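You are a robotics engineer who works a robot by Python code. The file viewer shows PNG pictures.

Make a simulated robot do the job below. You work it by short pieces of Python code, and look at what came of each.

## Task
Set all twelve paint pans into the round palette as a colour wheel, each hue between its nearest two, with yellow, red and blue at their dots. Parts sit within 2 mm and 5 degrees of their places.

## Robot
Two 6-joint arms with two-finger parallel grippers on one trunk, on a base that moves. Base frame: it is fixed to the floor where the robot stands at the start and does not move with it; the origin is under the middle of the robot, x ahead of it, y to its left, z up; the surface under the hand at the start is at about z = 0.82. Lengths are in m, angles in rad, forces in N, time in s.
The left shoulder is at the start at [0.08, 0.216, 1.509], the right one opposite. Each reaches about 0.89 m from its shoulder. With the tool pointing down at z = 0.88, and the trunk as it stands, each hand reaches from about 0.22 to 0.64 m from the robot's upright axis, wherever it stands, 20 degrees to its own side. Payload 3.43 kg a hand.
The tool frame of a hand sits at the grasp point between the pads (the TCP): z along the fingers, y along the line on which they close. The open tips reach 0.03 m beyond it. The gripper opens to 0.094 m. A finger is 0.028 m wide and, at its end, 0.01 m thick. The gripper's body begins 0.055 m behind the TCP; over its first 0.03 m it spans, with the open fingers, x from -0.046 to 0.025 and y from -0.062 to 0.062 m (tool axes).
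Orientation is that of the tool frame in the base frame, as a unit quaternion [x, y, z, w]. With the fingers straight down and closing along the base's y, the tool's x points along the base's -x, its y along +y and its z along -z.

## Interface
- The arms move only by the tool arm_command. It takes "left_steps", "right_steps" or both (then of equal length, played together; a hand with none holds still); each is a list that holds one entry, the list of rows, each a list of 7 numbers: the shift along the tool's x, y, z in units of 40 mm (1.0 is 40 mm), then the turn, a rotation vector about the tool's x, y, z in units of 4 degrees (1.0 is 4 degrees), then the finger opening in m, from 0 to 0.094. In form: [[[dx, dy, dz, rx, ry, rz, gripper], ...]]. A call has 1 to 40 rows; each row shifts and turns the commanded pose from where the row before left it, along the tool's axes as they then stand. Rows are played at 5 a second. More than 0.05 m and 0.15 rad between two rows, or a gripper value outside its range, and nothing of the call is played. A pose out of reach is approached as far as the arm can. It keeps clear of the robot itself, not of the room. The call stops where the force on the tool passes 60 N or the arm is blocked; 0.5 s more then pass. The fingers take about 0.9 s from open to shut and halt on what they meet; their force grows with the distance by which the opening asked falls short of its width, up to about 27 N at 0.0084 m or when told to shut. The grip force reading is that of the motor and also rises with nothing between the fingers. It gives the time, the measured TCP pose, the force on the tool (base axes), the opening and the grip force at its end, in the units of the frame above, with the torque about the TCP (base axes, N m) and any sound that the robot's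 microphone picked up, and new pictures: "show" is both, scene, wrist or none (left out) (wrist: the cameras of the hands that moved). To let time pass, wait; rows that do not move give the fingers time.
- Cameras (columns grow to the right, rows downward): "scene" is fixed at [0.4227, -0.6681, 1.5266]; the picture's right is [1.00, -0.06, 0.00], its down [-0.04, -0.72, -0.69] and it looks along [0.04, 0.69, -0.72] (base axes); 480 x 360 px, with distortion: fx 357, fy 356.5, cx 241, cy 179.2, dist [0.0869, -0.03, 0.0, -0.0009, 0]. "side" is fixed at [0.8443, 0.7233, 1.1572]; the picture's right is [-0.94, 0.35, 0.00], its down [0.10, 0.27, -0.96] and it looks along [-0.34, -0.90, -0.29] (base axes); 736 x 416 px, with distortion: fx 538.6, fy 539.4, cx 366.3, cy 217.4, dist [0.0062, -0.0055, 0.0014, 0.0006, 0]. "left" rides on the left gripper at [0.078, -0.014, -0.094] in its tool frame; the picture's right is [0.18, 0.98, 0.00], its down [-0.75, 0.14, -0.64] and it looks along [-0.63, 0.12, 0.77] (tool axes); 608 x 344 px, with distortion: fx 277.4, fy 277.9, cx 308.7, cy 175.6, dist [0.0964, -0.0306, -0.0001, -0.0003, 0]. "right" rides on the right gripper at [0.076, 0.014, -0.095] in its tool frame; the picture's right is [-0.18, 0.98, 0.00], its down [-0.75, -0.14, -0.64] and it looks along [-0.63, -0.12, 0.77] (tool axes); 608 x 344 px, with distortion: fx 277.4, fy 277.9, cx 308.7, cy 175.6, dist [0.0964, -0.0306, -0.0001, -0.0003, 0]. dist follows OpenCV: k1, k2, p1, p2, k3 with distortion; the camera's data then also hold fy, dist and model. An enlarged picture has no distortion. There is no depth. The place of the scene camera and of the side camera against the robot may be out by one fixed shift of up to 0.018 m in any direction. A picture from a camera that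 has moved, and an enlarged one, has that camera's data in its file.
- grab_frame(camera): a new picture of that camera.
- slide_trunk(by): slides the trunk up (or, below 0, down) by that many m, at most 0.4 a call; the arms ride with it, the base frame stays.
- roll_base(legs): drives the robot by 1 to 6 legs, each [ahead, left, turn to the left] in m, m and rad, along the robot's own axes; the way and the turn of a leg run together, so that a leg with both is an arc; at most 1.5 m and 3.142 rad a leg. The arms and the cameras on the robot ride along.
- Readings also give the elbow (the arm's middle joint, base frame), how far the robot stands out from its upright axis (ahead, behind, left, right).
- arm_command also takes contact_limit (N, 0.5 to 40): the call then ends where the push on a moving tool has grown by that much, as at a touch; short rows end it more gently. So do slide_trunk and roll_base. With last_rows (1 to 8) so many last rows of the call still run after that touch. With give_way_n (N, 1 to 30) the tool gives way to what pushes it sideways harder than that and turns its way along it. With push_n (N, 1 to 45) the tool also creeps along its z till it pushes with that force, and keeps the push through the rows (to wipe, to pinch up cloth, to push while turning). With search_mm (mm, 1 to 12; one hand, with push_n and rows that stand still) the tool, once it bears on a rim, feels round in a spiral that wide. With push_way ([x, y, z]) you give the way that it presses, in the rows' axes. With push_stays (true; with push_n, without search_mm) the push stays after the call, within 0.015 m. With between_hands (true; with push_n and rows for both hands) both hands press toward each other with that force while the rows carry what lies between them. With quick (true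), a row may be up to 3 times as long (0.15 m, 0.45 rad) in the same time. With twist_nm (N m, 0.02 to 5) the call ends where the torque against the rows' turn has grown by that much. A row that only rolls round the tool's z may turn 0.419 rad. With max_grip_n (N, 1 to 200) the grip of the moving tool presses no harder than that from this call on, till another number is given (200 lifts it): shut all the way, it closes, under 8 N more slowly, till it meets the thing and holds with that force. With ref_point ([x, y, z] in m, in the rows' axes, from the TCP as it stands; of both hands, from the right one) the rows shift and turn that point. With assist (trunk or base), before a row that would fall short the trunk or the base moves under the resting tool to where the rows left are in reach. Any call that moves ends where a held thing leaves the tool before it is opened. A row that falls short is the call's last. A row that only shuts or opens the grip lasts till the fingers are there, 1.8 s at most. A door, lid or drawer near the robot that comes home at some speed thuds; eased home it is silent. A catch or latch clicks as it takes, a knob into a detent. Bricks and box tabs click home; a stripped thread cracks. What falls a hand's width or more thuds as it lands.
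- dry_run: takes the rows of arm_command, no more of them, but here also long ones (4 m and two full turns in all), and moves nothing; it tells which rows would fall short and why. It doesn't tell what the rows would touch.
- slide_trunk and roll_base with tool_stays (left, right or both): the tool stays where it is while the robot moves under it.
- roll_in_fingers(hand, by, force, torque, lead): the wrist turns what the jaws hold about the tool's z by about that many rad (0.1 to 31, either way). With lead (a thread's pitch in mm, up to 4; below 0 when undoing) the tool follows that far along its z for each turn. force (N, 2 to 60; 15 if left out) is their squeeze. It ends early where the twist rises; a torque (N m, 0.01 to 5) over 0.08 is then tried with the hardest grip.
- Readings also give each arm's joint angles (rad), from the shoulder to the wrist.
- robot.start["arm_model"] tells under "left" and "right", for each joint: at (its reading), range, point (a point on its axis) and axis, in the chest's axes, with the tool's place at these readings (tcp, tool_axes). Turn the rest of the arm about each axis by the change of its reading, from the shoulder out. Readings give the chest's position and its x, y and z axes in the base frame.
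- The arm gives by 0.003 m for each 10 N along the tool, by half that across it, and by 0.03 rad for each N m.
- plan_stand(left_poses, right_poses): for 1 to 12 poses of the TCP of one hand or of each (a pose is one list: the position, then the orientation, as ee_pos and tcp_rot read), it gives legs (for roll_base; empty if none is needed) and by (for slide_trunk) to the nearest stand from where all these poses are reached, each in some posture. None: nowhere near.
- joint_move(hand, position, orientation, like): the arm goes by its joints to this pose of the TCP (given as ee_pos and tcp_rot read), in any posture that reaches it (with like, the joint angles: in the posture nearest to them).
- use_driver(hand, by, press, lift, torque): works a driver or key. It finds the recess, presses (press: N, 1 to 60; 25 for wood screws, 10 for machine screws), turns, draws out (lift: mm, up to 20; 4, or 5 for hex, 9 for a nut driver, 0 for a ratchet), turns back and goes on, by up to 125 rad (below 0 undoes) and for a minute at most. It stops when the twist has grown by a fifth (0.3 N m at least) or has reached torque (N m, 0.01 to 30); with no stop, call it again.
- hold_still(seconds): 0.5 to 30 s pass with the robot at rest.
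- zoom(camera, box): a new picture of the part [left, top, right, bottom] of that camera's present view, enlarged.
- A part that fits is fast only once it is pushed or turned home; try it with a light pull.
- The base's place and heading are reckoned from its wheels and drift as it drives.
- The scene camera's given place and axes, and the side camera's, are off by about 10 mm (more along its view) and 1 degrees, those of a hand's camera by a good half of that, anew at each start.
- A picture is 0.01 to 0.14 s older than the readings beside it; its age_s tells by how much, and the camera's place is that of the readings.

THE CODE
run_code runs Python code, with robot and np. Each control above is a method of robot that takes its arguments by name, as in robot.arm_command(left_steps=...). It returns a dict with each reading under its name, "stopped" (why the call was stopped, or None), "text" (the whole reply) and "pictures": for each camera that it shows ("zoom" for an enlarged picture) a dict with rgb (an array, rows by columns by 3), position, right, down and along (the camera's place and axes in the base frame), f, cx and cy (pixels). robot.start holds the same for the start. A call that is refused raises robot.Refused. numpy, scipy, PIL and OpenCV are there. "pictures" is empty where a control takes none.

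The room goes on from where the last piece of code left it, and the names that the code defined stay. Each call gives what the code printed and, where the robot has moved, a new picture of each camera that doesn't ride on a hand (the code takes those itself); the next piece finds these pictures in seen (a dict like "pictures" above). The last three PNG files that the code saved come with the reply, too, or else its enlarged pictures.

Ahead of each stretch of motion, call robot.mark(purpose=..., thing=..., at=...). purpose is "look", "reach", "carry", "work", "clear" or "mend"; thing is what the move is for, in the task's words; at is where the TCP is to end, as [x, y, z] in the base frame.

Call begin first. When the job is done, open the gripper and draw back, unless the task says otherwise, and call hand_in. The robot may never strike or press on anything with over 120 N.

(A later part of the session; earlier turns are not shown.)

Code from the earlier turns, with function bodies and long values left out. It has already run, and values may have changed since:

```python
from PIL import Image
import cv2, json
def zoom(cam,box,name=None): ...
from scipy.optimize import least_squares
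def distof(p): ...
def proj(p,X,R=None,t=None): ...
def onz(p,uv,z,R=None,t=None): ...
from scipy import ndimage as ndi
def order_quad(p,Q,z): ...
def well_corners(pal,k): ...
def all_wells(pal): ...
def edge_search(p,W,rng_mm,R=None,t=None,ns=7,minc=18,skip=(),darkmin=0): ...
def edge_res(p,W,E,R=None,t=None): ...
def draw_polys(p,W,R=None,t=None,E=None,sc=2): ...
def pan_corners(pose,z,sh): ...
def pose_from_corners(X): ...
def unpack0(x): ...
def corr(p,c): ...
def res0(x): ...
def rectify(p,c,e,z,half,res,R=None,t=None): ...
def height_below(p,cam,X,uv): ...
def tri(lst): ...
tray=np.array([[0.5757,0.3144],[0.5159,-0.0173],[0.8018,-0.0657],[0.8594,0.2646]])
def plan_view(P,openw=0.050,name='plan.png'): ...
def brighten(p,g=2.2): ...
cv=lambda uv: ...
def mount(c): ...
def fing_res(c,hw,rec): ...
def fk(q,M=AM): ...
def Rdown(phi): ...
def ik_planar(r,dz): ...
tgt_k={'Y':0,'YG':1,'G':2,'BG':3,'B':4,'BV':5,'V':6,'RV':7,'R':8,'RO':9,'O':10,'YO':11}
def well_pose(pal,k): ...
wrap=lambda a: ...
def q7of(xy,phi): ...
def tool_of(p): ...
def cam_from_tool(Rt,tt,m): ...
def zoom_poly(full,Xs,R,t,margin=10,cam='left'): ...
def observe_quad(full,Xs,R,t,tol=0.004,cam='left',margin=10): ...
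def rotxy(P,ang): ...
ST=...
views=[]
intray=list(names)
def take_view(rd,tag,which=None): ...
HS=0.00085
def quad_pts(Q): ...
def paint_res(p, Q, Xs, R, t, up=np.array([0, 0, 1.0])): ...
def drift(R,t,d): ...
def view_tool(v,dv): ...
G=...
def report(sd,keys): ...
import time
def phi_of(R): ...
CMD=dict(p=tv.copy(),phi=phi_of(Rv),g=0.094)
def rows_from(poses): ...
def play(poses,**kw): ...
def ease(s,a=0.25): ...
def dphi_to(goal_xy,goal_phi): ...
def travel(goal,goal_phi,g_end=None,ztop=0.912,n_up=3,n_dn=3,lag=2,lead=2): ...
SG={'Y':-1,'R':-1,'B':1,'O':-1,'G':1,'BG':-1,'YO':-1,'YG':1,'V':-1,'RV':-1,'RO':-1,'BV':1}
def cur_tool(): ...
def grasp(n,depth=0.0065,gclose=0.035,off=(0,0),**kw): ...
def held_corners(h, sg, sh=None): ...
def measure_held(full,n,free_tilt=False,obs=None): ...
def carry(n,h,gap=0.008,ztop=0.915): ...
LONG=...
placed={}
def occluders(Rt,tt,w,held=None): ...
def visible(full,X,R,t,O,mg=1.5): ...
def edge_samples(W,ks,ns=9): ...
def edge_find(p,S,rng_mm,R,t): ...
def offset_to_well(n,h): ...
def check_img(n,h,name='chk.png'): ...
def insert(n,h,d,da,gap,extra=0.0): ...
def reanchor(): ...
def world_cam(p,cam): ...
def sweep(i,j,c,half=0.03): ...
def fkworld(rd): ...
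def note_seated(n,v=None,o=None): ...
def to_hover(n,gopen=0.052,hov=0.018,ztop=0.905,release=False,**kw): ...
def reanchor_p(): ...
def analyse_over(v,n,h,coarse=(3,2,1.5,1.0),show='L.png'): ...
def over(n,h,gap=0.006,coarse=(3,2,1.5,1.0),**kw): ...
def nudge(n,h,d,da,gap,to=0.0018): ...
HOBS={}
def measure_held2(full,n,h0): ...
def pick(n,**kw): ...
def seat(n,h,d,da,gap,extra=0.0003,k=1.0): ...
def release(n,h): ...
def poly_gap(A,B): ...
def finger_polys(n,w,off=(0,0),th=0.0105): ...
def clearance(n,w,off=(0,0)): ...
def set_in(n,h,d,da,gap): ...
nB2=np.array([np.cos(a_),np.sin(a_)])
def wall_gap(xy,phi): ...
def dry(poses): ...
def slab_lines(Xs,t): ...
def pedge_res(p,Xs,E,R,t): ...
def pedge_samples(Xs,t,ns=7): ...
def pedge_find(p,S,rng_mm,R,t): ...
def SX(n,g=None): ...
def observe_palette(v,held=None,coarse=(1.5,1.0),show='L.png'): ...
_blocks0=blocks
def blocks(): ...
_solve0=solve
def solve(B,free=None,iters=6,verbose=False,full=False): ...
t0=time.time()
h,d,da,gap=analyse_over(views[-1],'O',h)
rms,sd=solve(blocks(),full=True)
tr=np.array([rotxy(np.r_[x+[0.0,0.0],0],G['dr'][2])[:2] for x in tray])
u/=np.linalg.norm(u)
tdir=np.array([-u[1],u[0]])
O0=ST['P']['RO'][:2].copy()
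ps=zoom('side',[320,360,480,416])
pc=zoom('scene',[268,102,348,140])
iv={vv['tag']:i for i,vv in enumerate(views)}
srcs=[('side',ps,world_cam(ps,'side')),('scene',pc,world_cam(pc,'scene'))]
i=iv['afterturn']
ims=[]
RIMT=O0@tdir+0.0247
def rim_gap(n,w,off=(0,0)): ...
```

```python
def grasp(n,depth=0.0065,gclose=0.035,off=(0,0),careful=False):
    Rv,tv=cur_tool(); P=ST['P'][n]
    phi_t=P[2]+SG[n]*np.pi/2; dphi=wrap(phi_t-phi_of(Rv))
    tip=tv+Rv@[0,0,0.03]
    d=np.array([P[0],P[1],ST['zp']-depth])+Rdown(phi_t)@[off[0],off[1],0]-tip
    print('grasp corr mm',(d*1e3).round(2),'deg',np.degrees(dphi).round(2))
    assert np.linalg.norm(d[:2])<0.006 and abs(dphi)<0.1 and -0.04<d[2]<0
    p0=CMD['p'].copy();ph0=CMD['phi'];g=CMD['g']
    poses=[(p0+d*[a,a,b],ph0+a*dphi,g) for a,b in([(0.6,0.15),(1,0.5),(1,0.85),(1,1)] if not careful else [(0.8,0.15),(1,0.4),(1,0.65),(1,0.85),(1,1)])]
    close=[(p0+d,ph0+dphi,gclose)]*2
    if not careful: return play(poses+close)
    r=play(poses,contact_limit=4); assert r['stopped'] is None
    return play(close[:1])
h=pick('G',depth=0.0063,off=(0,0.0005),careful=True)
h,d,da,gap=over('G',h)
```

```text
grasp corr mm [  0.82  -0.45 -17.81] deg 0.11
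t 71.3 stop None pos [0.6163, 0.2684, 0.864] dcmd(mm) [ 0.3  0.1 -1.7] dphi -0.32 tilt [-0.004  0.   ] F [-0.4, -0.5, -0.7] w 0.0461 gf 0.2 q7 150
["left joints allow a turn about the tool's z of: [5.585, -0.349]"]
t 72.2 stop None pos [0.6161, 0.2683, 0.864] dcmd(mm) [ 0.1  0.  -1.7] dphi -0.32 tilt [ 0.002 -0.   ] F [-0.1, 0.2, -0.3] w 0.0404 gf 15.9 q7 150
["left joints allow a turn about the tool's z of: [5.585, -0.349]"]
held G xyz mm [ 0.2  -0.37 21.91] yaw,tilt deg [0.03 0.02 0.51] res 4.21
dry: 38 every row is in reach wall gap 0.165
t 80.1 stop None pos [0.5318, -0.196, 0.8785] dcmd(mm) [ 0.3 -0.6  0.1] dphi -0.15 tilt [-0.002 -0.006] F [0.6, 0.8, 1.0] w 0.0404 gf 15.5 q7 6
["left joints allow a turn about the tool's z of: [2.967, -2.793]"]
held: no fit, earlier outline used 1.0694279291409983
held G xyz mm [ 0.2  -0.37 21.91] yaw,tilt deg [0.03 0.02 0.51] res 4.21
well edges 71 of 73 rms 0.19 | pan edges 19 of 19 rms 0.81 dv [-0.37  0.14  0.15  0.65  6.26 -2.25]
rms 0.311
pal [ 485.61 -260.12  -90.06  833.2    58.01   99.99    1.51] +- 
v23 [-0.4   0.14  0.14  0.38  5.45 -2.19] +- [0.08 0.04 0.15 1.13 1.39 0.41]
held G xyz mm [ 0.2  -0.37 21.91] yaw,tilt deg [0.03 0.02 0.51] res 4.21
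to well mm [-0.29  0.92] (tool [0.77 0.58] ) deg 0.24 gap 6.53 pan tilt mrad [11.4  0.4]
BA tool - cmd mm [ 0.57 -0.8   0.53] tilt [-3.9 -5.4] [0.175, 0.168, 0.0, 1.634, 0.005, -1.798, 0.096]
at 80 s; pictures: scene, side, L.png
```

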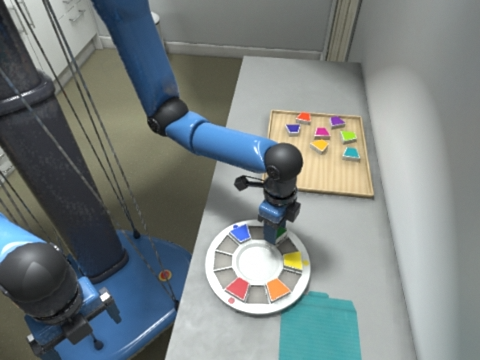

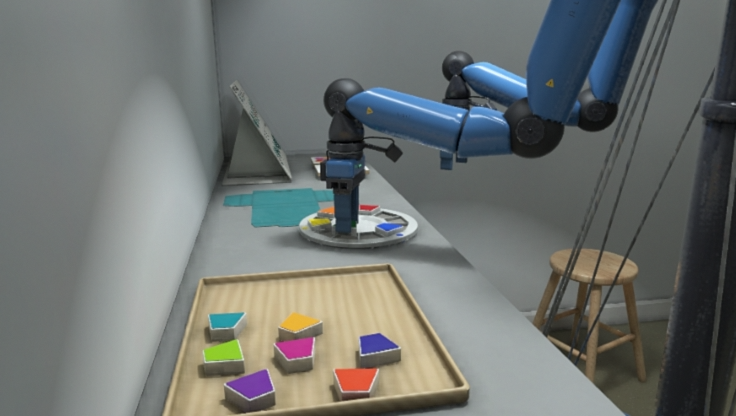

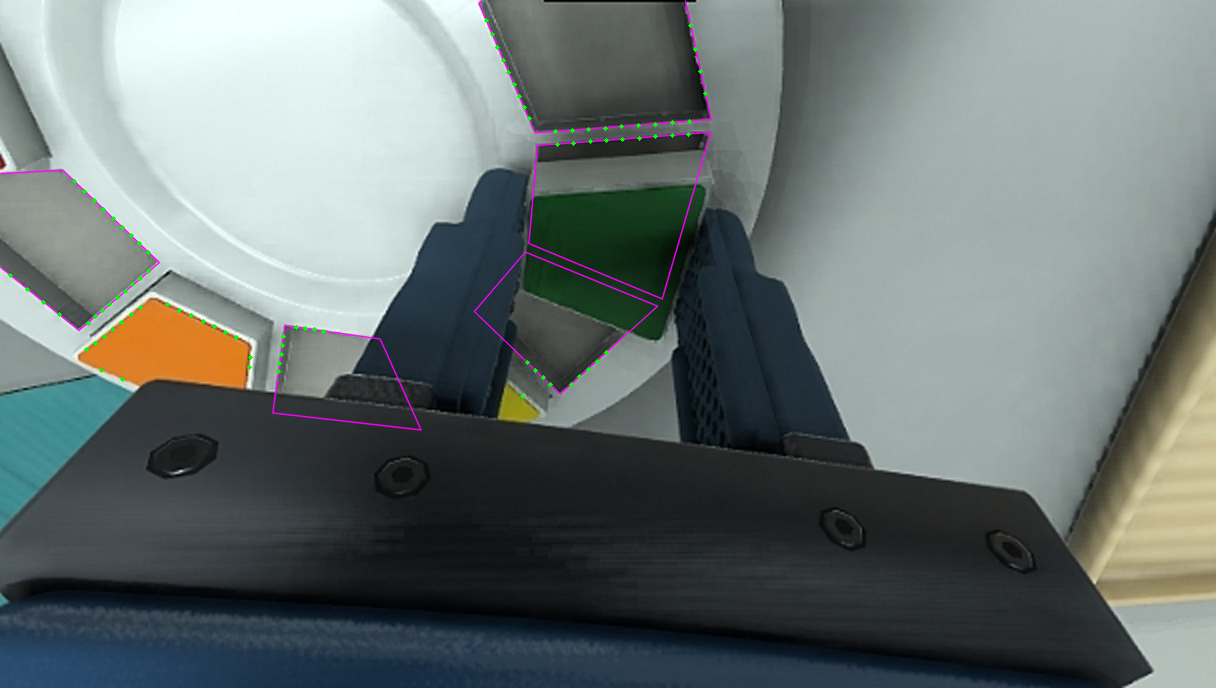

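```python
def held_edges(p,n,h,rng_mm):
    R,t=mount(ST['m']); X,Rp=held_corners(h,SG[n]); up=Rp[:,2]
    im=cv2.GaussianBlur(np.asarray(p['rgb']).astype(np.float32),(0,0),0.8); lg=np.log(im+8); H,Wd=lg.shape[:2]
    uc=proj(p,X.mean(0),R,t)[0].astype(int); c=np.median(lg[uc[1]-25:uc[1]+25,uc[0]-25:uc[0]+25].reshape(-1,3),0); c=c-c.mean(); c/=np.linalg.norm(c)
    g=lg@c; out=[]
    for i in range(4):
        A,B=X[i],X[(i+1)%4]; tt=(B-A)/np.linalg.norm(B-A); ni=np.cross(up,tt); hh=HS*(-ni@(t-(A+B)/2)<0)
        for s in np.linspace(0.15,0.85,15):
            Xp=A+s*(B-A)+hh*up; u0,u1,u2=proj(p,[Xp,Xp+1e-3*tt,Xp+1e-3*ni],R,t)
            ti=(u1-u0)/np.linalg.norm(u1-u0); nn=np.array([-ti[1],ti[0]]); sc=nn@(u2-u0)
            if sc<0: nn=-nn; sc=-sc
            ss=np.arange(-rng_mm*sc-1.5,rng_mm*sc+1.5,0.25); pts=u0+ss[:,None]*nn
            vv=np.mean([ndi.map_coordinates(g,[(pts+o*ti)[:,1],(pts+o*ti)[:,0]],order=1) for o in(-2,-1,0,1,2)],0)
            d=vv[8:]-vv[:-8]; sm=ss[4:-4]; j=int(np.argmax(d))
            if j<2 or j>len(d)-3 or d[j]<0.05: continue
            lo=max(0,j-5); w=np.clip(d[lo:j+6]-0.6*d[j],0,None); out.append((i,*(u0+(w*sm[lo:j+6]).sum()/w.sum()*nn)))
    return np.array(out)
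def held_eres(p,n,h,E):
    R,t=mount(ST['m']); X,Rp=held_corners(h,SG[n]); up=Rp[:,2]; A=X;B=np.roll(X,-1,0); hh=HS*((np.cross(B-A,up)*(t-(A+B)/2)).sum(1)<0)
    U=proj(p,np.vstack([A+hh[:,None]*up,B+hh[:,None]*up]),R,t); i=E[:,0].astype(int); a=U[i]; T=U[4+i]-a; T/=np.linalg.norm(T,axis=1)[:,None]; D=E[:,1:]-a
    return T[:,0]*D[:,1]-T[:,1]*D[:,0]
def held_fit(p,n,h0,rngs=(2,1,0.6),tilt=0.004):
    h=np.array(h0,float); h[4:]=0
    for rng in rngs:
        E=held_edges(p,n,h,rng)
        h=least_squares(lambda x:np.r_[held_eres(p,n,x,E)/0.5,x[4:]/tilt*3],h,loss='soft_l1',x_scale=1e-3).x
    rr=held_eres(p,n,h,E)
    print('held*',n,'xyz mm',(h[:3]*1e3).round(2),'yaw,tilt deg',np.degrees(h[3:]).round(2),'n',np.bincount(E[:,0].astype(int)),'med res',np.median(abs(rr)).round(2))
    return h,E
for n in('O','B','R'):
    if n in HOBS:
        h1,_=measure_held(None,n,obs=HOBS[n]); held_fit(HOBS[n][0],n,h1)
R,t=mount(ST['m']); p=zoom_poly(views[-1]['full'],held_corners(h,SG['G'])[0],R,t,14)
h,E=held_fit(p,'G',h); offset_to_well('G',h); check_img('G',h)
```

```text
held O xyz mm [-0.4  -0.12 23.53] yaw,tilt deg [-0.11 -0.07 -0.07] res 0.9
held* O xyz mm [-0.39 -0.13 23.47] yaw,tilt deg [-0.06 -0.01 -0.05] n [15 15 15 15] med res 0.1
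held B xyz mm [-1.33 -0.11 22.16] yaw,tilt deg [-0.1  -0.02 -0.03] res 0.72
held* B xyz mm [-1.32 -0.11 22.1 ] yaw,tilt deg [-0.12 -0.02  0.01] n [15 15 15 15] med res 0.07
held R xyz mm [-1.35 -0.08 23.62] yaw,tilt deg [-0.15 -0.04 -0.07] res 0.57
held* R xyz mm [-1.16 -0.13 23.24] yaw,tilt deg [-0.14 -0.01 -0.01] n [15 15 15 15] med res 0.07
held* G xyz mm [-0.27 -0.12 22.74] yaw,tilt deg [-0.14 -0.01 -0.07] n [15 15 15 15] med res 0.11
to well mm [-0.97  1.09] (tool [1.42 0.33] ) deg 0.07 gap 5.7 pan tilt mrad [2.8 5.9]
at 80 s; pictures: chk.png
```

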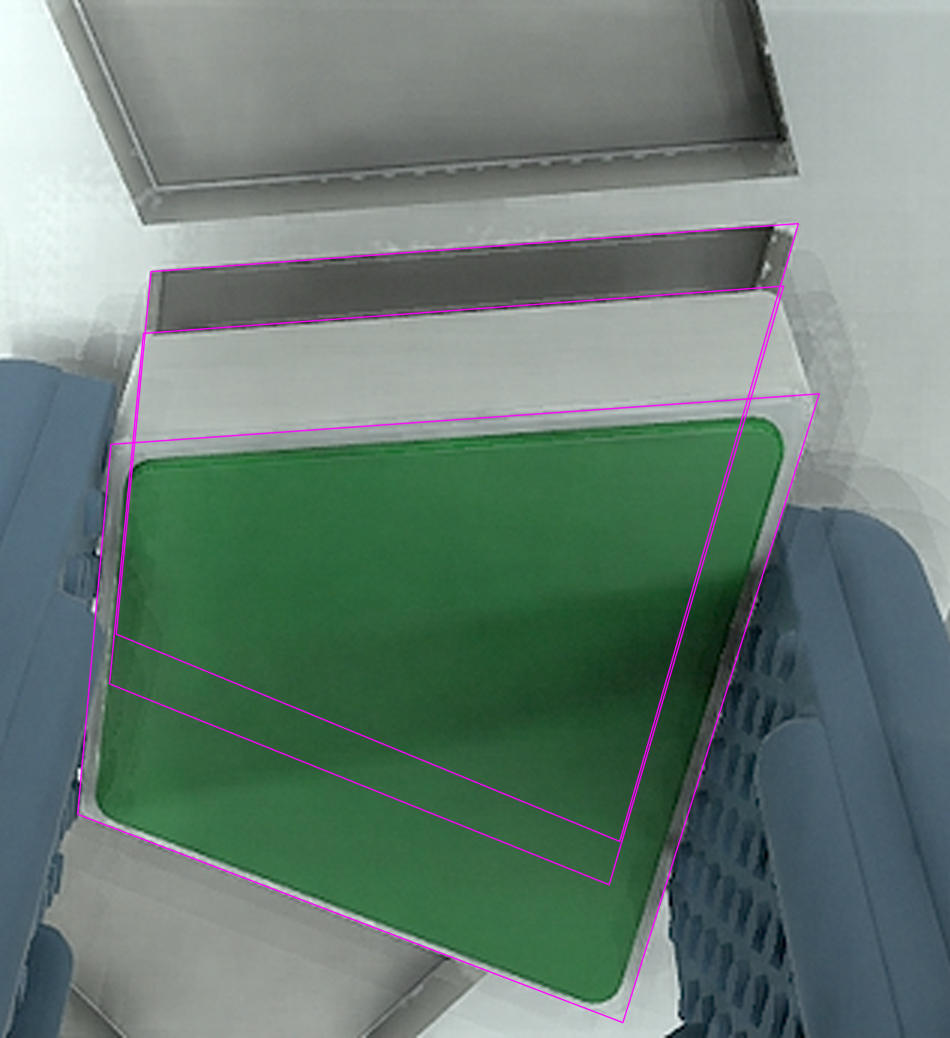

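```python
def quad_from_E(E):
    Ls=[]
    for i in range(4):
        vx,vy,x0,y0=cv2.fitLine(E[E[:,0]==i,1:].astype(np.float32),cv2.DIST_HUBER,0.3,0.001,0.001).ravel(); nn=np.array([-vy,vx],float); Ls.append((nn,nn@[x0,y0]))
    return np.array([np.linalg.solve(np.array([Ls[i-1][0],Ls[i][0]]),[Ls[i-1][1],Ls[i][1]]) for i in range(4)])
def held(full,n,h0,rngs=(2,1,0.6),tilt=0.004):
    R,t=mount(ST['m']); p=zoom_poly(full,held_corners(h0,SG[n])[0],R,t,16)
    h,E=held_fit(p,n,h0,rngs,tilt); return h,(p,quad_from_E(E))
def analyse_over(v,n,h,coarse=(3,2,1.5,1.0),show='L.png',tilt=0.004):
    h,o=held(v['full'],n,h,tilt=tilt); HOBS[n]=o; dv=observe_palette(v,(n,h),coarse=coarse,show=show)
    G['v%d'%(len(views)-1)]=dv.copy(); rms,sd=solve(blocks())
    d,da,gap=offset_to_well(n,h)
    return h,d,da,gap
def pick(n,**kw):
    reanchor_p(); r=grasp(n,**kw)
    full=robot.grab_frame(camera='left')['pictures']['left']
    h,o=held(full,n,np.array([0,0,0.03-kw.get('depth',0.007),0,0,0]),(3,2,1,0.6)); HOBS[n]=o; globals()['h']=h
    assert r['stopped'] is None and 0.0392<r['left_grip_width']<0.0415 and r['left_finger_force']>10
    intray.remove(n); return h
def release(n,h):
    reanchor_p()
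    robot.mark(purpose='clear',thing=LONG[n]+' paint pan',at=[float(x) for x in CMD['p']])
    r=play([(CMD['p'].copy(),CMD['phi'],0.049)])
    v=take_view(r,'rel_'+n,which=[])
    h1,d,da,gap=analyse_over(v,n,h,(2,1.5,1.0),tilt=0.05)
    assert gap<-0.0058 and np.linalg.norm(d)<0.0012
    note_seated(n,v,HOBS[n]); rms,sd=solve(blocks(),full=True); print('released',n,'rms',round(rms,3),'pal',(G['pal'][:4]*1e3).round(2)); reanchor_p()
d,da,gap=offset_to_well('G',h)
set_in('G',h,d,da,gap)
r,v=to_hover('BG',gopen=0.052)
```

```text
to well mm [-0.97  1.09] (tool [1.42 0.33] ) deg 0.07 gap 5.7 pan tilt mrad [2.8 5.9]
t 81.1 stop None pos [0.5308, -0.1947, 0.8747] dcmd(mm) [ 0.3 -0.4  0.2] dphi -0.11 tilt [-0.004 -0.005] F [-0.8, 0.5, -0.9] w 0.0404 gf 15.9 q7 5
["left joints allow a turn about the tool's z of: [2.967, -2.793]"]
held* G xyz mm [-0.24 -0.12 22.69] yaw,tilt deg [-0.14 -0.01 -0.04] n [15 15 15 15] med res 0.08
well edges 63 of 63 rms 0.24 | pan edges 16 of 16 rms 0.53 dv [ 0.41  0.1   0.23  1.37  4.24 -1.97]
to well mm [ 0.03 -0.52] (tool [-0.33 -0.41] ) deg 0.05 gap 1.3 pan tilt mrad [3.3 6. ]
t 82.5 stop None pos [0.5317, -0.1944, 0.8659] dcmd(mm) [ 1.2  0.4 -0.3] dphi -0.15 tilt [-0.002 -0.006] F [0.1, 1.0, 0.0] w 0.0404 gf 15.7 q7 5
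["left joints allow a turn about the tool's z of: [2.967, -2.793]"]
held* G xyz mm [-0.24 -0.12 22.69] yaw,tilt deg [-0.12 -0.01 -0.04] n [15 15 15 15] med res 0.08
well edges 50 of 50 rms 0.19 | pan edges 15 of 15 rms 0.5 dv [-0.37 -0.67  0.71  1.5   2.36  0.2 ]
to well mm [0.02 0.1 ] (tool [0.04 0.1 ] ) deg 0.08 gap -6.73 pan tilt mrad [3.5 6.3]
t 83.3 stop None pos [0.5321, -0.1946, 0.8655] dcmd(mm) [ 1.   0.6 -1. ] dphi -0.15 tilt [-0.002  0.001] F [0.2, -0.7, 0.5] w 0.0494 gf 0.1 q7 6
["left joints allow a turn about the tool's z of: [2.967, -2.793]"]
held* G xyz mm [ 1.000e-02 -1.700e-01  2.245e+01] yaw,tilt deg [-0.23 -0.04 -0.3 ] n [15 15 15 15] med res 0.03
well edges 44 of 45 rms 0.21 | pan edges 14 of 14 rms 0.34 dv [ 0.02 -0.54  0.38  0.54  2.66 -1.34]
to well mm [-0.04  0.08] (tool [0.08 0.04] ) deg -0.12 gap -7.13 pan tilt mrad [-3.6  3.3]
released G rms 0.293 pal [ 485.61 -260.09  -89.56  833.14]
dry: 16 every row is in reach wall gap 0.024
t 87.0 stop None pos [0.7937, 0.087, 0.8891] dcmd(mm) [-0.3  0.9 -0.8] dphi -0.04 tilt [-0.001 -0.004] F [-0.8, 0.7, 0.1] w 0.0524 gf 0.0 q7 -17
["left joints allow a turn about the tool's z of: [2.618, -3.316]"]
seen ['BG', 'YG'] rms 0.382
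m [-8.75  3.23 -3.01 -0.56 -1.61 -3.53] +- 
zp [841.86] +- 
v27 [ 0.54  0.8   0.46 -1.4  -1.44  0.77] +- [0.14 0.14 0.19 1.89 2.55 1.29]
P_BG [  793.98    86.12 -1841.48] +- [0.09 0.1  2.3 ]
BA tool - cmd mm [ 0.67  0.98 -0.13] tilt [ 3.  -5.5]
at 87 s; pictures: scene, side, L.png
```

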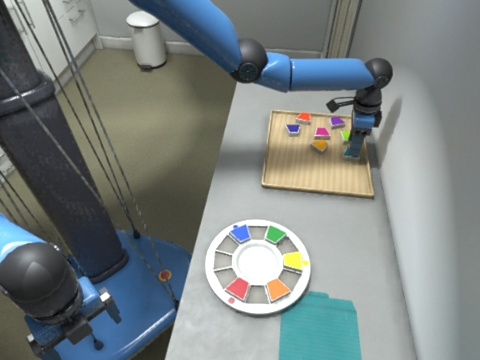

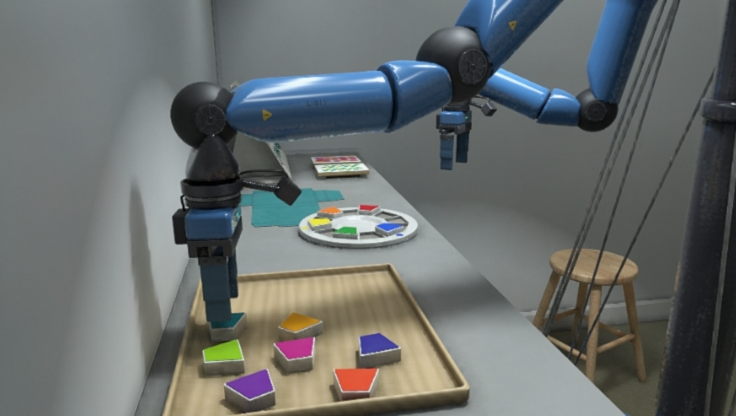

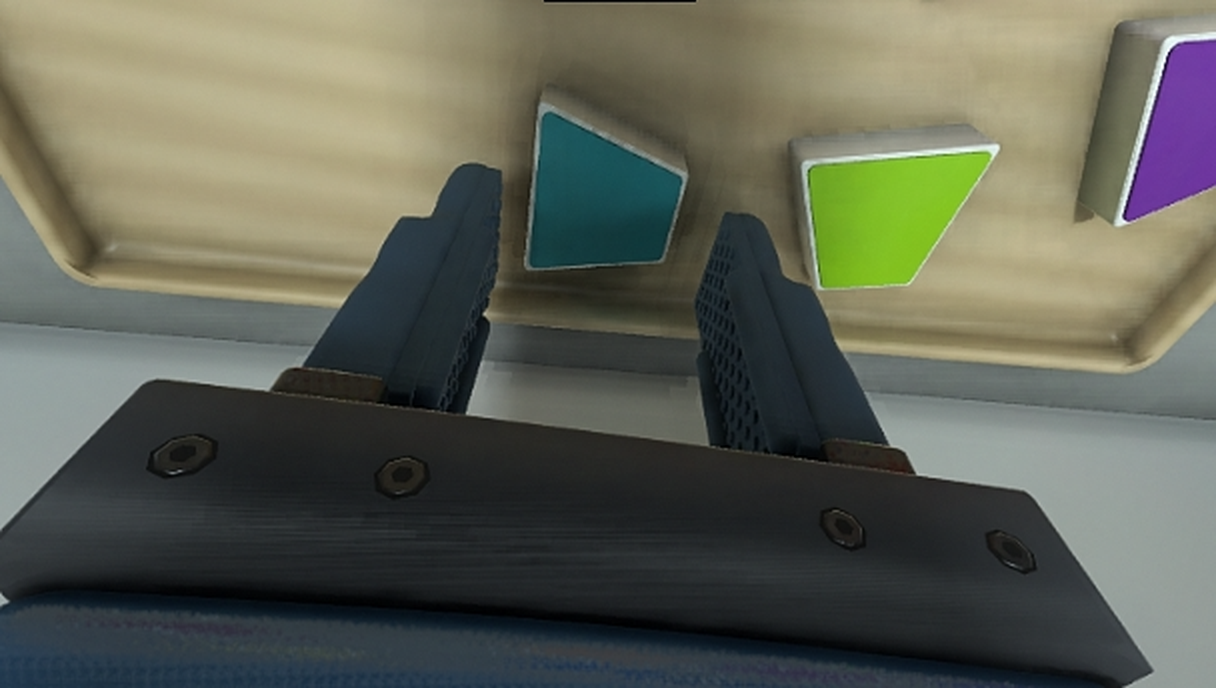

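```python
R,t=cam_from_tool(*cur_tool(),ST['m'])
fr=onz(v['full'],np.array([[200,295],[600,328],[1000,360]])/2,0.838,R,t)[:,:2]; print('far rim outer u',fr@u)
print('wall n',onz(v['full'],np.array([[100,329],[600,369],[1000,400]])/2,0.821,R,t)[:,:2]@nB2)
RIMU=(fr@u).mean()-0.0048
for n in('YG','BG'): print(n,'finger to far rim',[(w,round((RIMU-max((F@u).max() for F in finger_polys(n,w,th=0.010)))*1e3,1)) for w in(0.046,0.05,0.052)])
h=pick('BG',depth=0.007)
h,d,da,gap=over('BG',h)
```

```text
far rim outer u [0.81008645 0.8093527  0.80886939]
wall n [0.84271462 0.84334904 0.84255753]
YG finger to far rim [(0.046, np.float64(7.2)), (0.05, np.float64(5.3)), (0.052, np.float64(4.3))]
BG finger to far rim [(0.046, np.float64(23.4)), (0.05, np.float64(23.3)), (0.052, np.float64(23.2))]
grasp corr mm [ -0.79  -0.84 -24.88] deg 0.11
t 89.0 stop None pos [0.7941, 0.0851, 0.8646] dcmd(mm) [ 0.2 -1.2 -0.3] dphi -0.15 tilt [-0.001 -0.004] F [0.7, 0.3, 0.2] w 0.0404 gf 16.0 q7 -17
["left joints allow a turn about the tool's z of: [2.618, -3.142]"]
held* BG xyz mm [ 1.02 -0.13 22.88] yaw,tilt deg [-0.13 -0.04  0.05] n [15 15 15 15] med res 0.11
dry: 32 every row is in reach wall gap 0.024
t 95.7 stop None pos [0.4912, -0.1806, 0.8802] dcmd(mm) [-0.5  0.8  0.9] dphi 0.10 tilt [ 0. -0.] F [-0.3, -0.1, -0.4] w 0.0402 gf 15.3 q7 -142
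["left joints allow a turn about the tool's z of: [0.524, -5.411]"]
held* BG xyz mm [ 0.92 -0.1  23.1 ] yaw,tilt deg [-0.07 -0.03  0.03] n [15 15 15 15] med res 0.09
well edges 66 of 66 rms 0.28 | pan edges 73 of 75 rms 0.98 dv [ 0.73 -2.18  0.94  8.36  1.4  -0.97]
to well mm [0.56 0.59] (tool [ 0.5  -0.64] ) deg 0.13 gap 7.09 pan tilt mrad [ 2.6 -6.2]
at 96 s; pictures: scene, side, L.png
```

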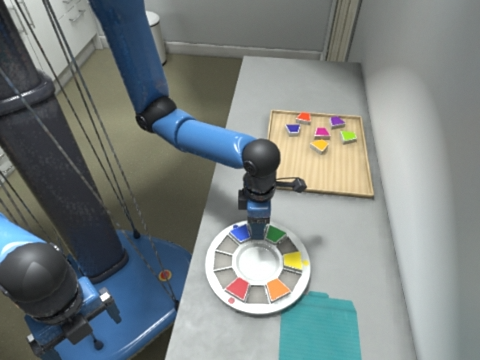

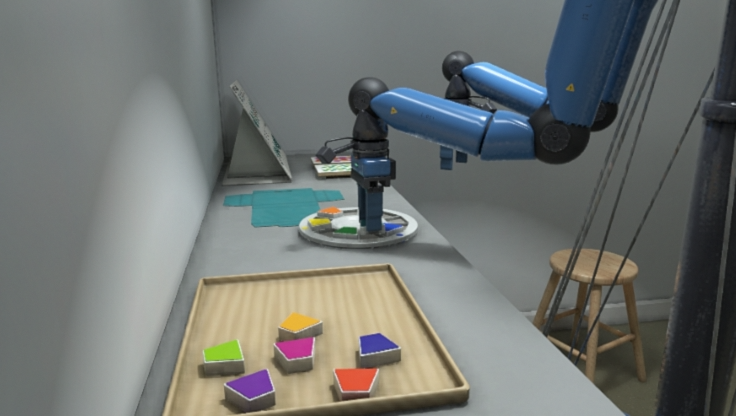

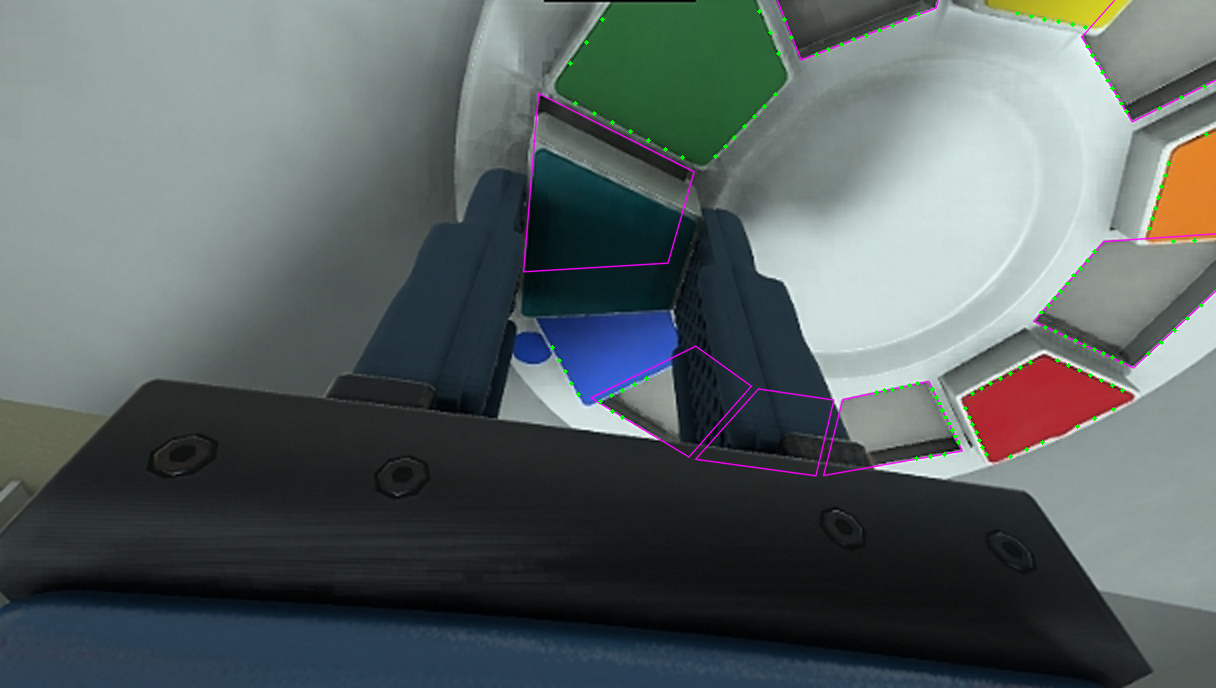

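```python
set_in('BG',h,d,da,gap)
r,v=to_hover('YO',gopen=0.050)
print(clearance('YO',0.050))
```

```text
t 96.7 stop None pos [0.4924, -0.1817, 0.8758] dcmd(mm) [ 0.2 -0.9  1.8] dphi -0.02 tilt [ 0.002 -0.002] F [0.3, -0.1, -0.7] w 0.0402 gf 15.3 q7 -142
["left joints allow a turn about the tool's z of: [0.524, -5.411]"]
held* BG xyz mm [ 0.95 -0.11 23.03] yaw,tilt deg [-0.09 -0.03  0.03] n [15 15 15 15] med res 0.08
well edges 60 of 60 rms 0.18 | pan edges 63 of 66 rms 0.73 dv [ 0.28 -0.9  -0.05  8.02  4.54 -1.41]
to well mm [-0.84  0.04] (tool [-0.84  0.04] ) deg 0.15 gap 1.65 pan tilt mrad [ 3.2 -6.4]
t 98.0 stop None pos [0.4924, -0.1808, 0.8666] dcmd(mm) [1.  0.  1.2] dphi -0.13 tilt [ 0.004 -0.002] F [1.7, 0.6, 1.1] w 0.0402 gf 15.7 q7 -142
["left joints allow a turn about the tool's z of: [0.524, -5.411]"]
held* BG xyz mm [ 0.95 -0.11 23.  ] yaw,tilt deg [-0.09 -0.03  0.03] n [15 15 15 15] med res 0.08
well edges 56 of 56 rms 0.19 | pan edges 55 of 57 rms 0.7 dv [-0.47 -0.93  1.16  7.23  6.22 -1.77]
to well mm [0.31 0.  ] (tool [ 0.31 -0.03] ) deg 0.07 gap -5.56 pan tilt mrad [ 2.5 -6.1]
t 98.8 stop None pos [0.4899, -0.1813, 0.8655] dcmd(mm) [-1.6  0.4 -2.4] dphi -0.24 tilt [ 0.002 -0.002] F [0.0, -0.4, 0.3] w 0.0495 gf 0.0 q7 -142
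["left joints allow a turn about the tool's z of: [0.524, -5.411]"]
held* BG xyz mm [ 2.52 -0.37 23.56] yaw,tilt deg [-0.17 -0.45  0.1 ] n [15 15 15 15] med res 0.06
well edges 52 of 52 rms 0.18 | pan edges 55 of 57 rms 0.61 dv [ 0.22 -0.85  0.51  8.92  3.91 -1.18]
to well mm [0.26 0.09] (tool [ 0.25 -0.11] ) deg 0.01 gap -7.2 pan tilt mrad [ 1.2 -0. ]
released BG rms 0.31 pal [ 485.53 -259.82  -89.87  833.05]
dry: 24 every row is in reach wall gap 0.098
t 103.9 stop None pos [0.7137, 0.1255, 0.8904] dcmd(mm) [ 2.7 -0.4  0.6] dphi -0.12 tilt [-0.004 -0.003] F [0.1, 0.2, 0.8] w 0.0495 gf 0.0 q7 -60
["left joints allow a turn about the tool's z of: [1.92, -4.014]"]
seen ['YO'] rms 0.361
m [-8.66  3.56 -2.96  0.74 -2.22 -2.93] +- 
zp [841.79] +- 
v32 [ 0.2  -0.65 -0.88 -0.47  0.82  0.26] +- [0.18 0.16 0.22 3.29 3.52 1.6 ]
P_YO [  711.02   125.87 -2518.43] +- [0.03 0.03 1.34]
BA tool - cmd mm [ 1.84 -1.45 -0.33] tilt [-3.1 -2.6]
{'RV': np.float64(7.3)}
at 104 s; pictures: scene, side, L.png
```

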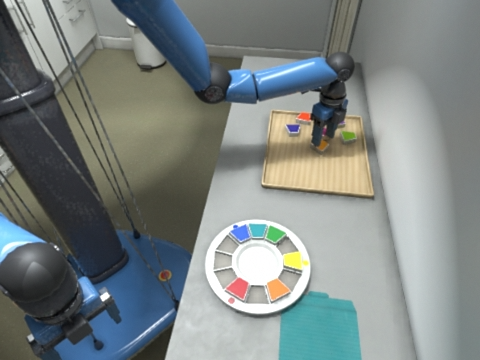

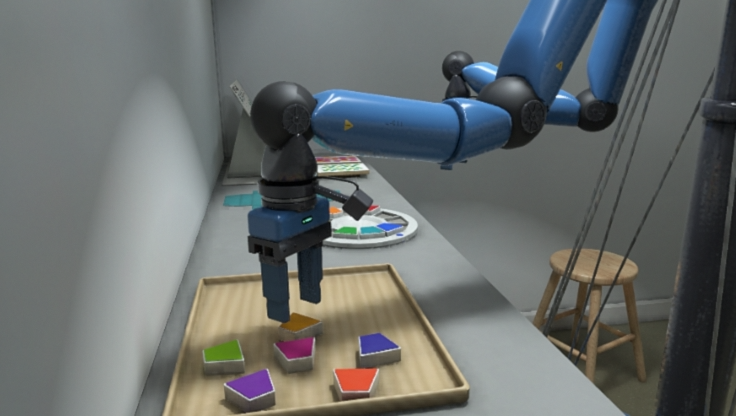

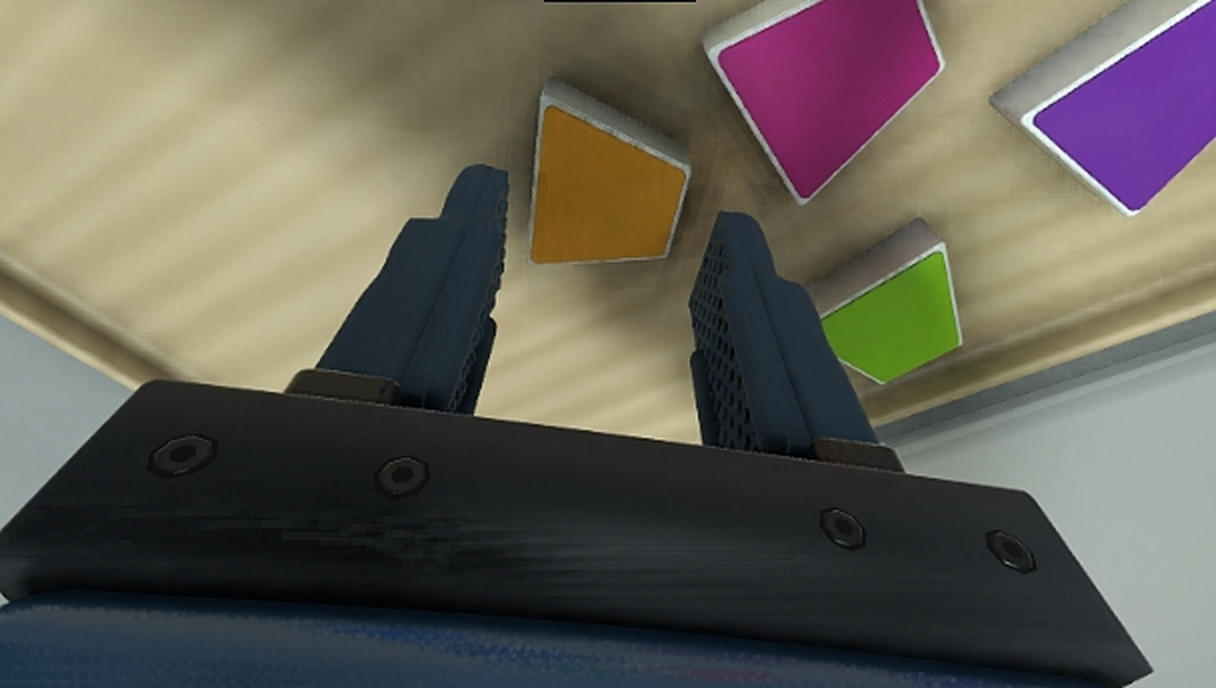

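```python
h=pick('YO',depth=0.007)
h,d,da,gap=over('YO',h)
```

```text
grasp corr mm [ -1.75   1.53 -24.67] deg 0.16
t 106.0 stop None pos [0.7115, 0.1276, 0.8637] dcmd(mm) [ 0.4  1.7 -1.1] dphi -0.29 tilt [-0.004 -0.003] F [-0.3, -0.4, 1.4] w 0.0403 gf 15.9 q7 -61
["left joints allow a turn about the tool's z of: [1.92, -4.014]"]
held* YO xyz mm [-2.800e-01  2.000e-02  2.221e+01] yaw,tilt deg [-0.12 -0.03  0.08] n [15 15 15 15] med res 0.09
dry: 22 every row is in reach wall gap 0.098
t 110.7 stop None pos [0.5494, -0.3044, 0.8783] dcmd(mm) [-0.6  1.2 -0.3] dphi -0.47 tilt [-0.002 -0.001] F [0.0, 0.5, 0.0] w 0.0404 gf 16.1 q7 103
["left joints allow a turn about the tool's z of: [4.712, -1.047]"]
held* YO xyz mm [-3.600e-01 -2.000e-02  2.224e+01] yaw,tilt deg [-0.16 -0.05  0.1 ] n [15 15 15 15] med res 0.09
well edges 68 of 69 rms 0.12 | pan edges 74 of 76 rms 0.72 dv [-0.37 -0.22 -0.48  3.2   1.69  0.52]
to well mm [ 1.07 -1.65] (tool [ 0.71 -1.83] ) deg 0.56 gap 5.56 pan tilt mrad [ 5.2 -4.1]
at 111 s; pictures: scene, side, L.png
```

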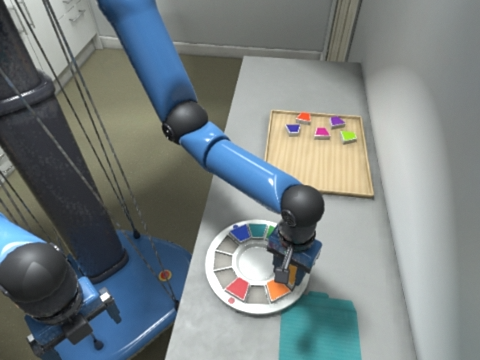

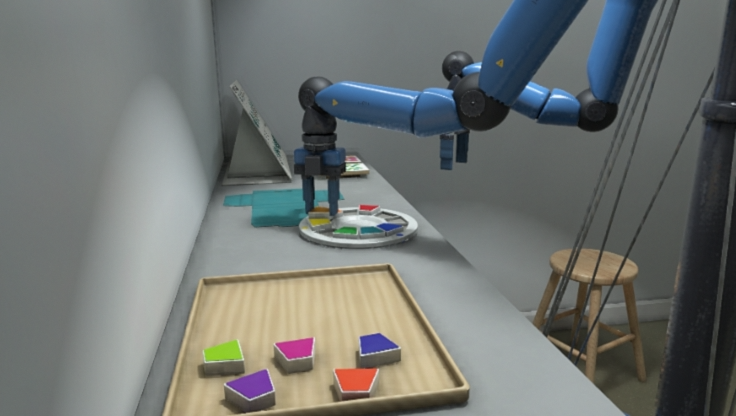

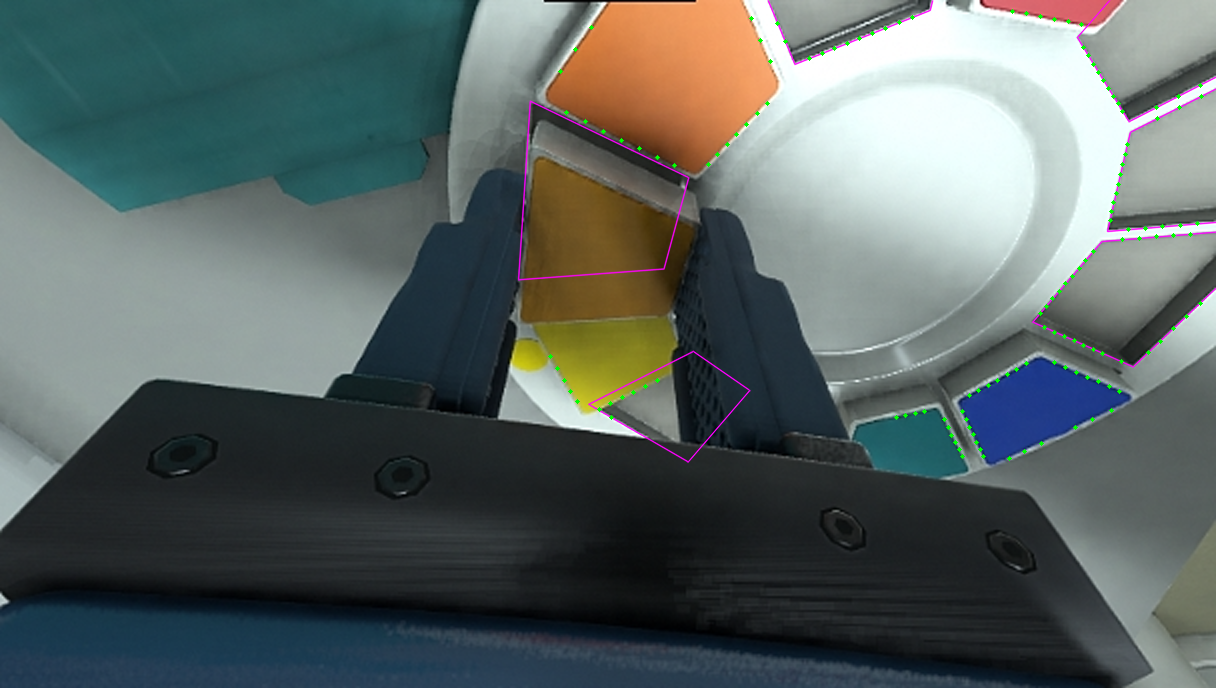

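```python
WALLN=0.8420
set_in('YO',h,d,da,gap)
r,v=to_hover('YG',gopen=0.049)
zs=zoom('side',[100,60,340,400],'zs.png')
```

```text
t 111.6 stop None pos [0.5497, -0.3059, 0.8749] dcmd(mm) [-1.4  1.3  0.1] dphi -0.11 tilt [-0.005  0.002] F [-1.0, -0.5, -0.8] w 0.0404 gf 15.7 q7 104
["left joints allow a turn about the tool's z of: [4.712, -1.047]"]
held* YO xyz mm [-3.500e-01 -2.000e-02  2.221e+01] yaw,tilt deg [-0.16 -0.05  0.12] n [15 15 15 15] med res 0.1
well edges 65 of 65 rms 0.1 | pan edges 72 of 73 rms 0.75 dv [-0.37 -0.42 -0.27  4.56  2.09 -1.24]
to well mm [-0.64  0.19] (tool [0.21 0.64] ) deg -0.27 gap 1.92 pan tilt mrad [ 6.3 -3.9]
t 113.0 stop None pos [0.5502, -0.3061, 0.867] dcmd(mm) [-0.2  0.9  1.1] dphi 0.08 tilt [-0.003  0.001] F [0.3, -1.2, 0.2] w 0.0404 gf 16.0 q7 104
["left joints allow a turn about the tool's z of: [4.712, -1.047]"]
held* YO xyz mm [-0.37 -0.03 22.2 ] yaw,tilt deg [-0.16 -0.04  0.05] n [15 15 15 15] med res 0.11
well edges 59 of 60 rms 0.13 | pan edges 56 of 56 rms 0.69 dv [-0.88  0.02 -0.46  2.91  2.71 -0.61]
to well mm [ 0.22 -0.  ] (tool [-0.12 -0.18] ) deg -0.24 gap -6.36 pan tilt mrad [ 4.6 -2.9]
t 114.0 stop None pos [0.5502, -0.3062, 0.8665] dcmd(mm) [ 0.4 -0.5  0.3] dphi 0.08 tilt [-0.003  0.001] F [-0.1, -0.5, -0.3] w 0.0494 gf 0.0 q7 104
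["left joints allow a turn about the tool's z of: [4.712, -1.047]"]
held* YO xyz mm [-0.41  0.1  22.09] yaw,tilt deg [-0.25  0.07 -0.  ] n [15 15 15 15] med res 0.05
well edges 58 of 59 rms 0.12 | pan edges 63 of 63 rms 0.59 dv [-0.94 -0.09 -0.93  3.71  2.29 -0.65]
to well mm [0.3  0.03] (tool [-0.2  -0.23] ) deg -0.34 gap -7.17 pan tilt mrad [ 2.6 -3.7]
released YO rms 0.314 pal [ 485.63 -259.8   -89.43  833.1 ]
dry: 21 every row is in reach wall gap 0.014
t 118.5 stop None pos [0.8075, 0.1622, 0.8888] dcmd(mm) [ 1.2 -0.1 -1. ] dphi -0.36 tilt [-0.001 -0.004] F [0.6, -0.9, 0.5] w 0.0494 gf 0.1 q7 80
["left joints allow a turn about the tool's z of: [4.363, -1.571]"]
seen ['BV', 'YG'] rms 0.421
m [-8.64  3.5  -2.9   0.34 -2.56 -3.33] +- 
zp [841.84] +- 
v37 [-1.    0.98 -0.6  -1.77  2.83  3.68] +- [0.07 0.12 0.19 1.77 1.   0.54]
P_YG [ 806.28  162.31 3125.91] +- [0.03 0.03 1.32]
BA tool - cmd mm [ 0.81  1.09 -1.15] tilt [-4.  -4.8]
at 119 s; pictures: scene, side, L.png, zs.png
```

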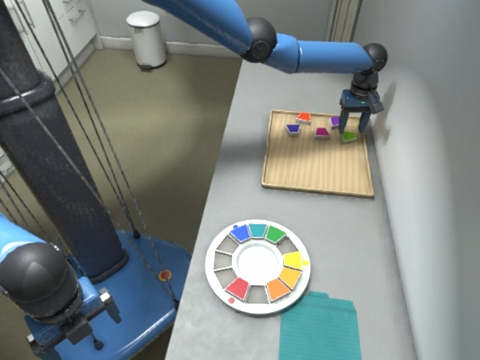

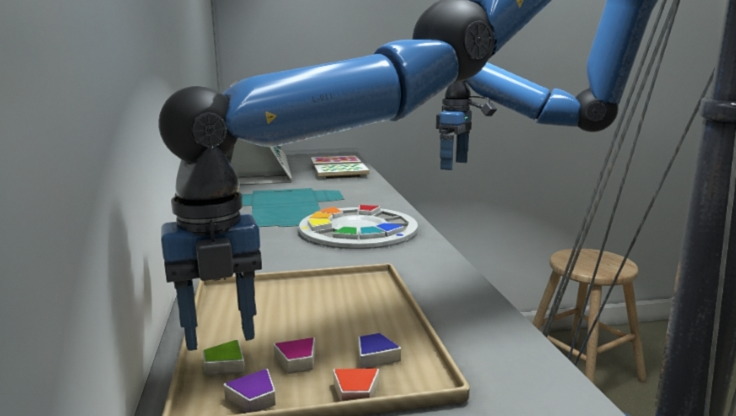

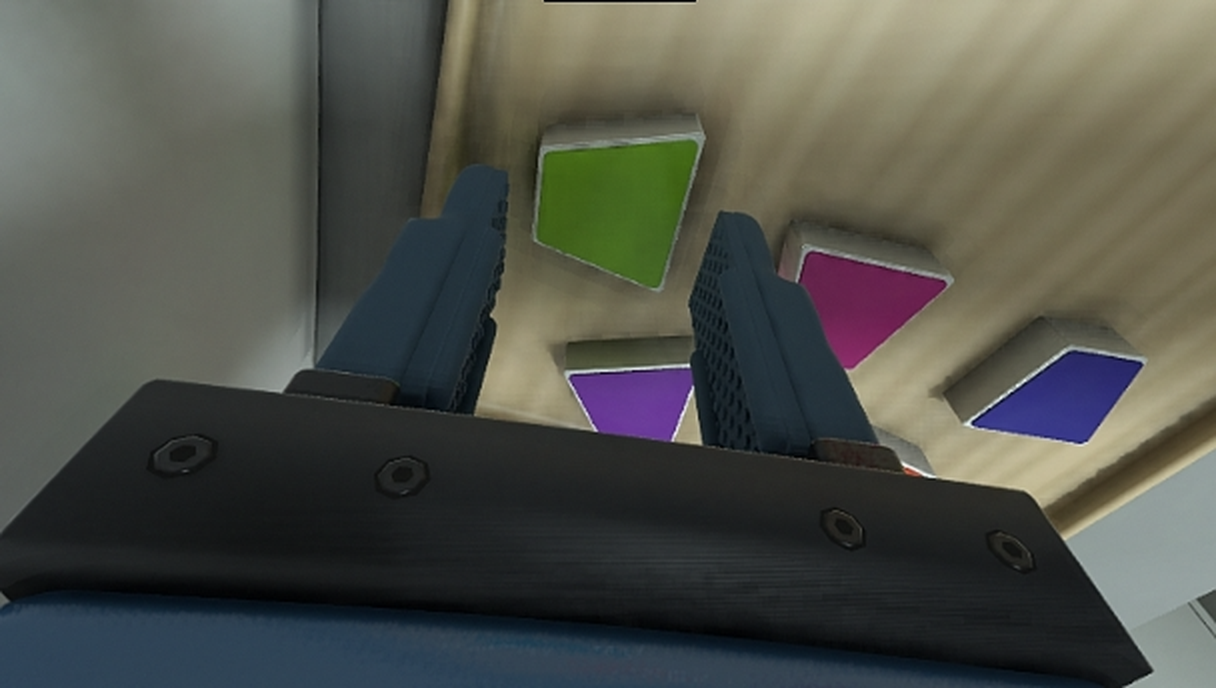

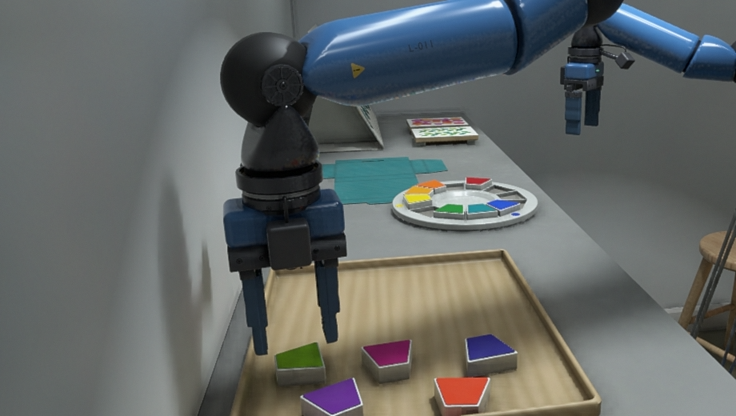

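```python
h=pick('YG',depth=0.007)
h,d,da,gap=over('YG',h)
```

```text
grasp corr mm [ -0.69  -0.95 -23.86] deg 0.33
t 120.6 stop None pos [0.8069, 0.1612, 0.8653] dcmd(mm) [ 0.5 -1.2  0.5] dphi -0.21 tilt [-0.003 -0.006] F [-0.9, 0.1, 0.4] w 0.0405 gf 15.8 q7 81
["left joints allow a turn about the tool's z of: [4.363, -1.571]"]
held* YG xyz mm [-5.60e-01  2.00e-02  2.27e+01] yaw,tilt deg [-0.32 -0.   -0.08] n [15 15 15 15] med res 0.08
dry: 29 every row is in reach wall gap 0.014
t 126.9 stop None pos [0.5561, -0.2269, 0.8797] dcmd(mm) [-0.9 -0.8  0.6] dphi -0.16 tilt [-0.001 -0.002] F [-1.0, -1.0, -0.1] w 0.0402 gf 16.1 q7 -24
["left joints allow a turn about the tool's z of: [2.443, -3.316]"]
held* YG xyz mm [-0.59  0.04 22.79] yaw,tilt deg [-0.27  0.01 -0.04] n [15 15 15 15] med res 0.09
well edges 35 of 35 rms 0.21 | pan edges 48 of 48 rms 0.56 dv [ 0.69 -0.32 -0.08  3.33  1.51  0.14]
to well mm [1.7  1.34] (tool [0.52 2.1 ] ) deg 0.31 gap 6.95 pan tilt mrad [ 1.2 -0.2]
at 127 s; pictures: scene, side, L.png
```

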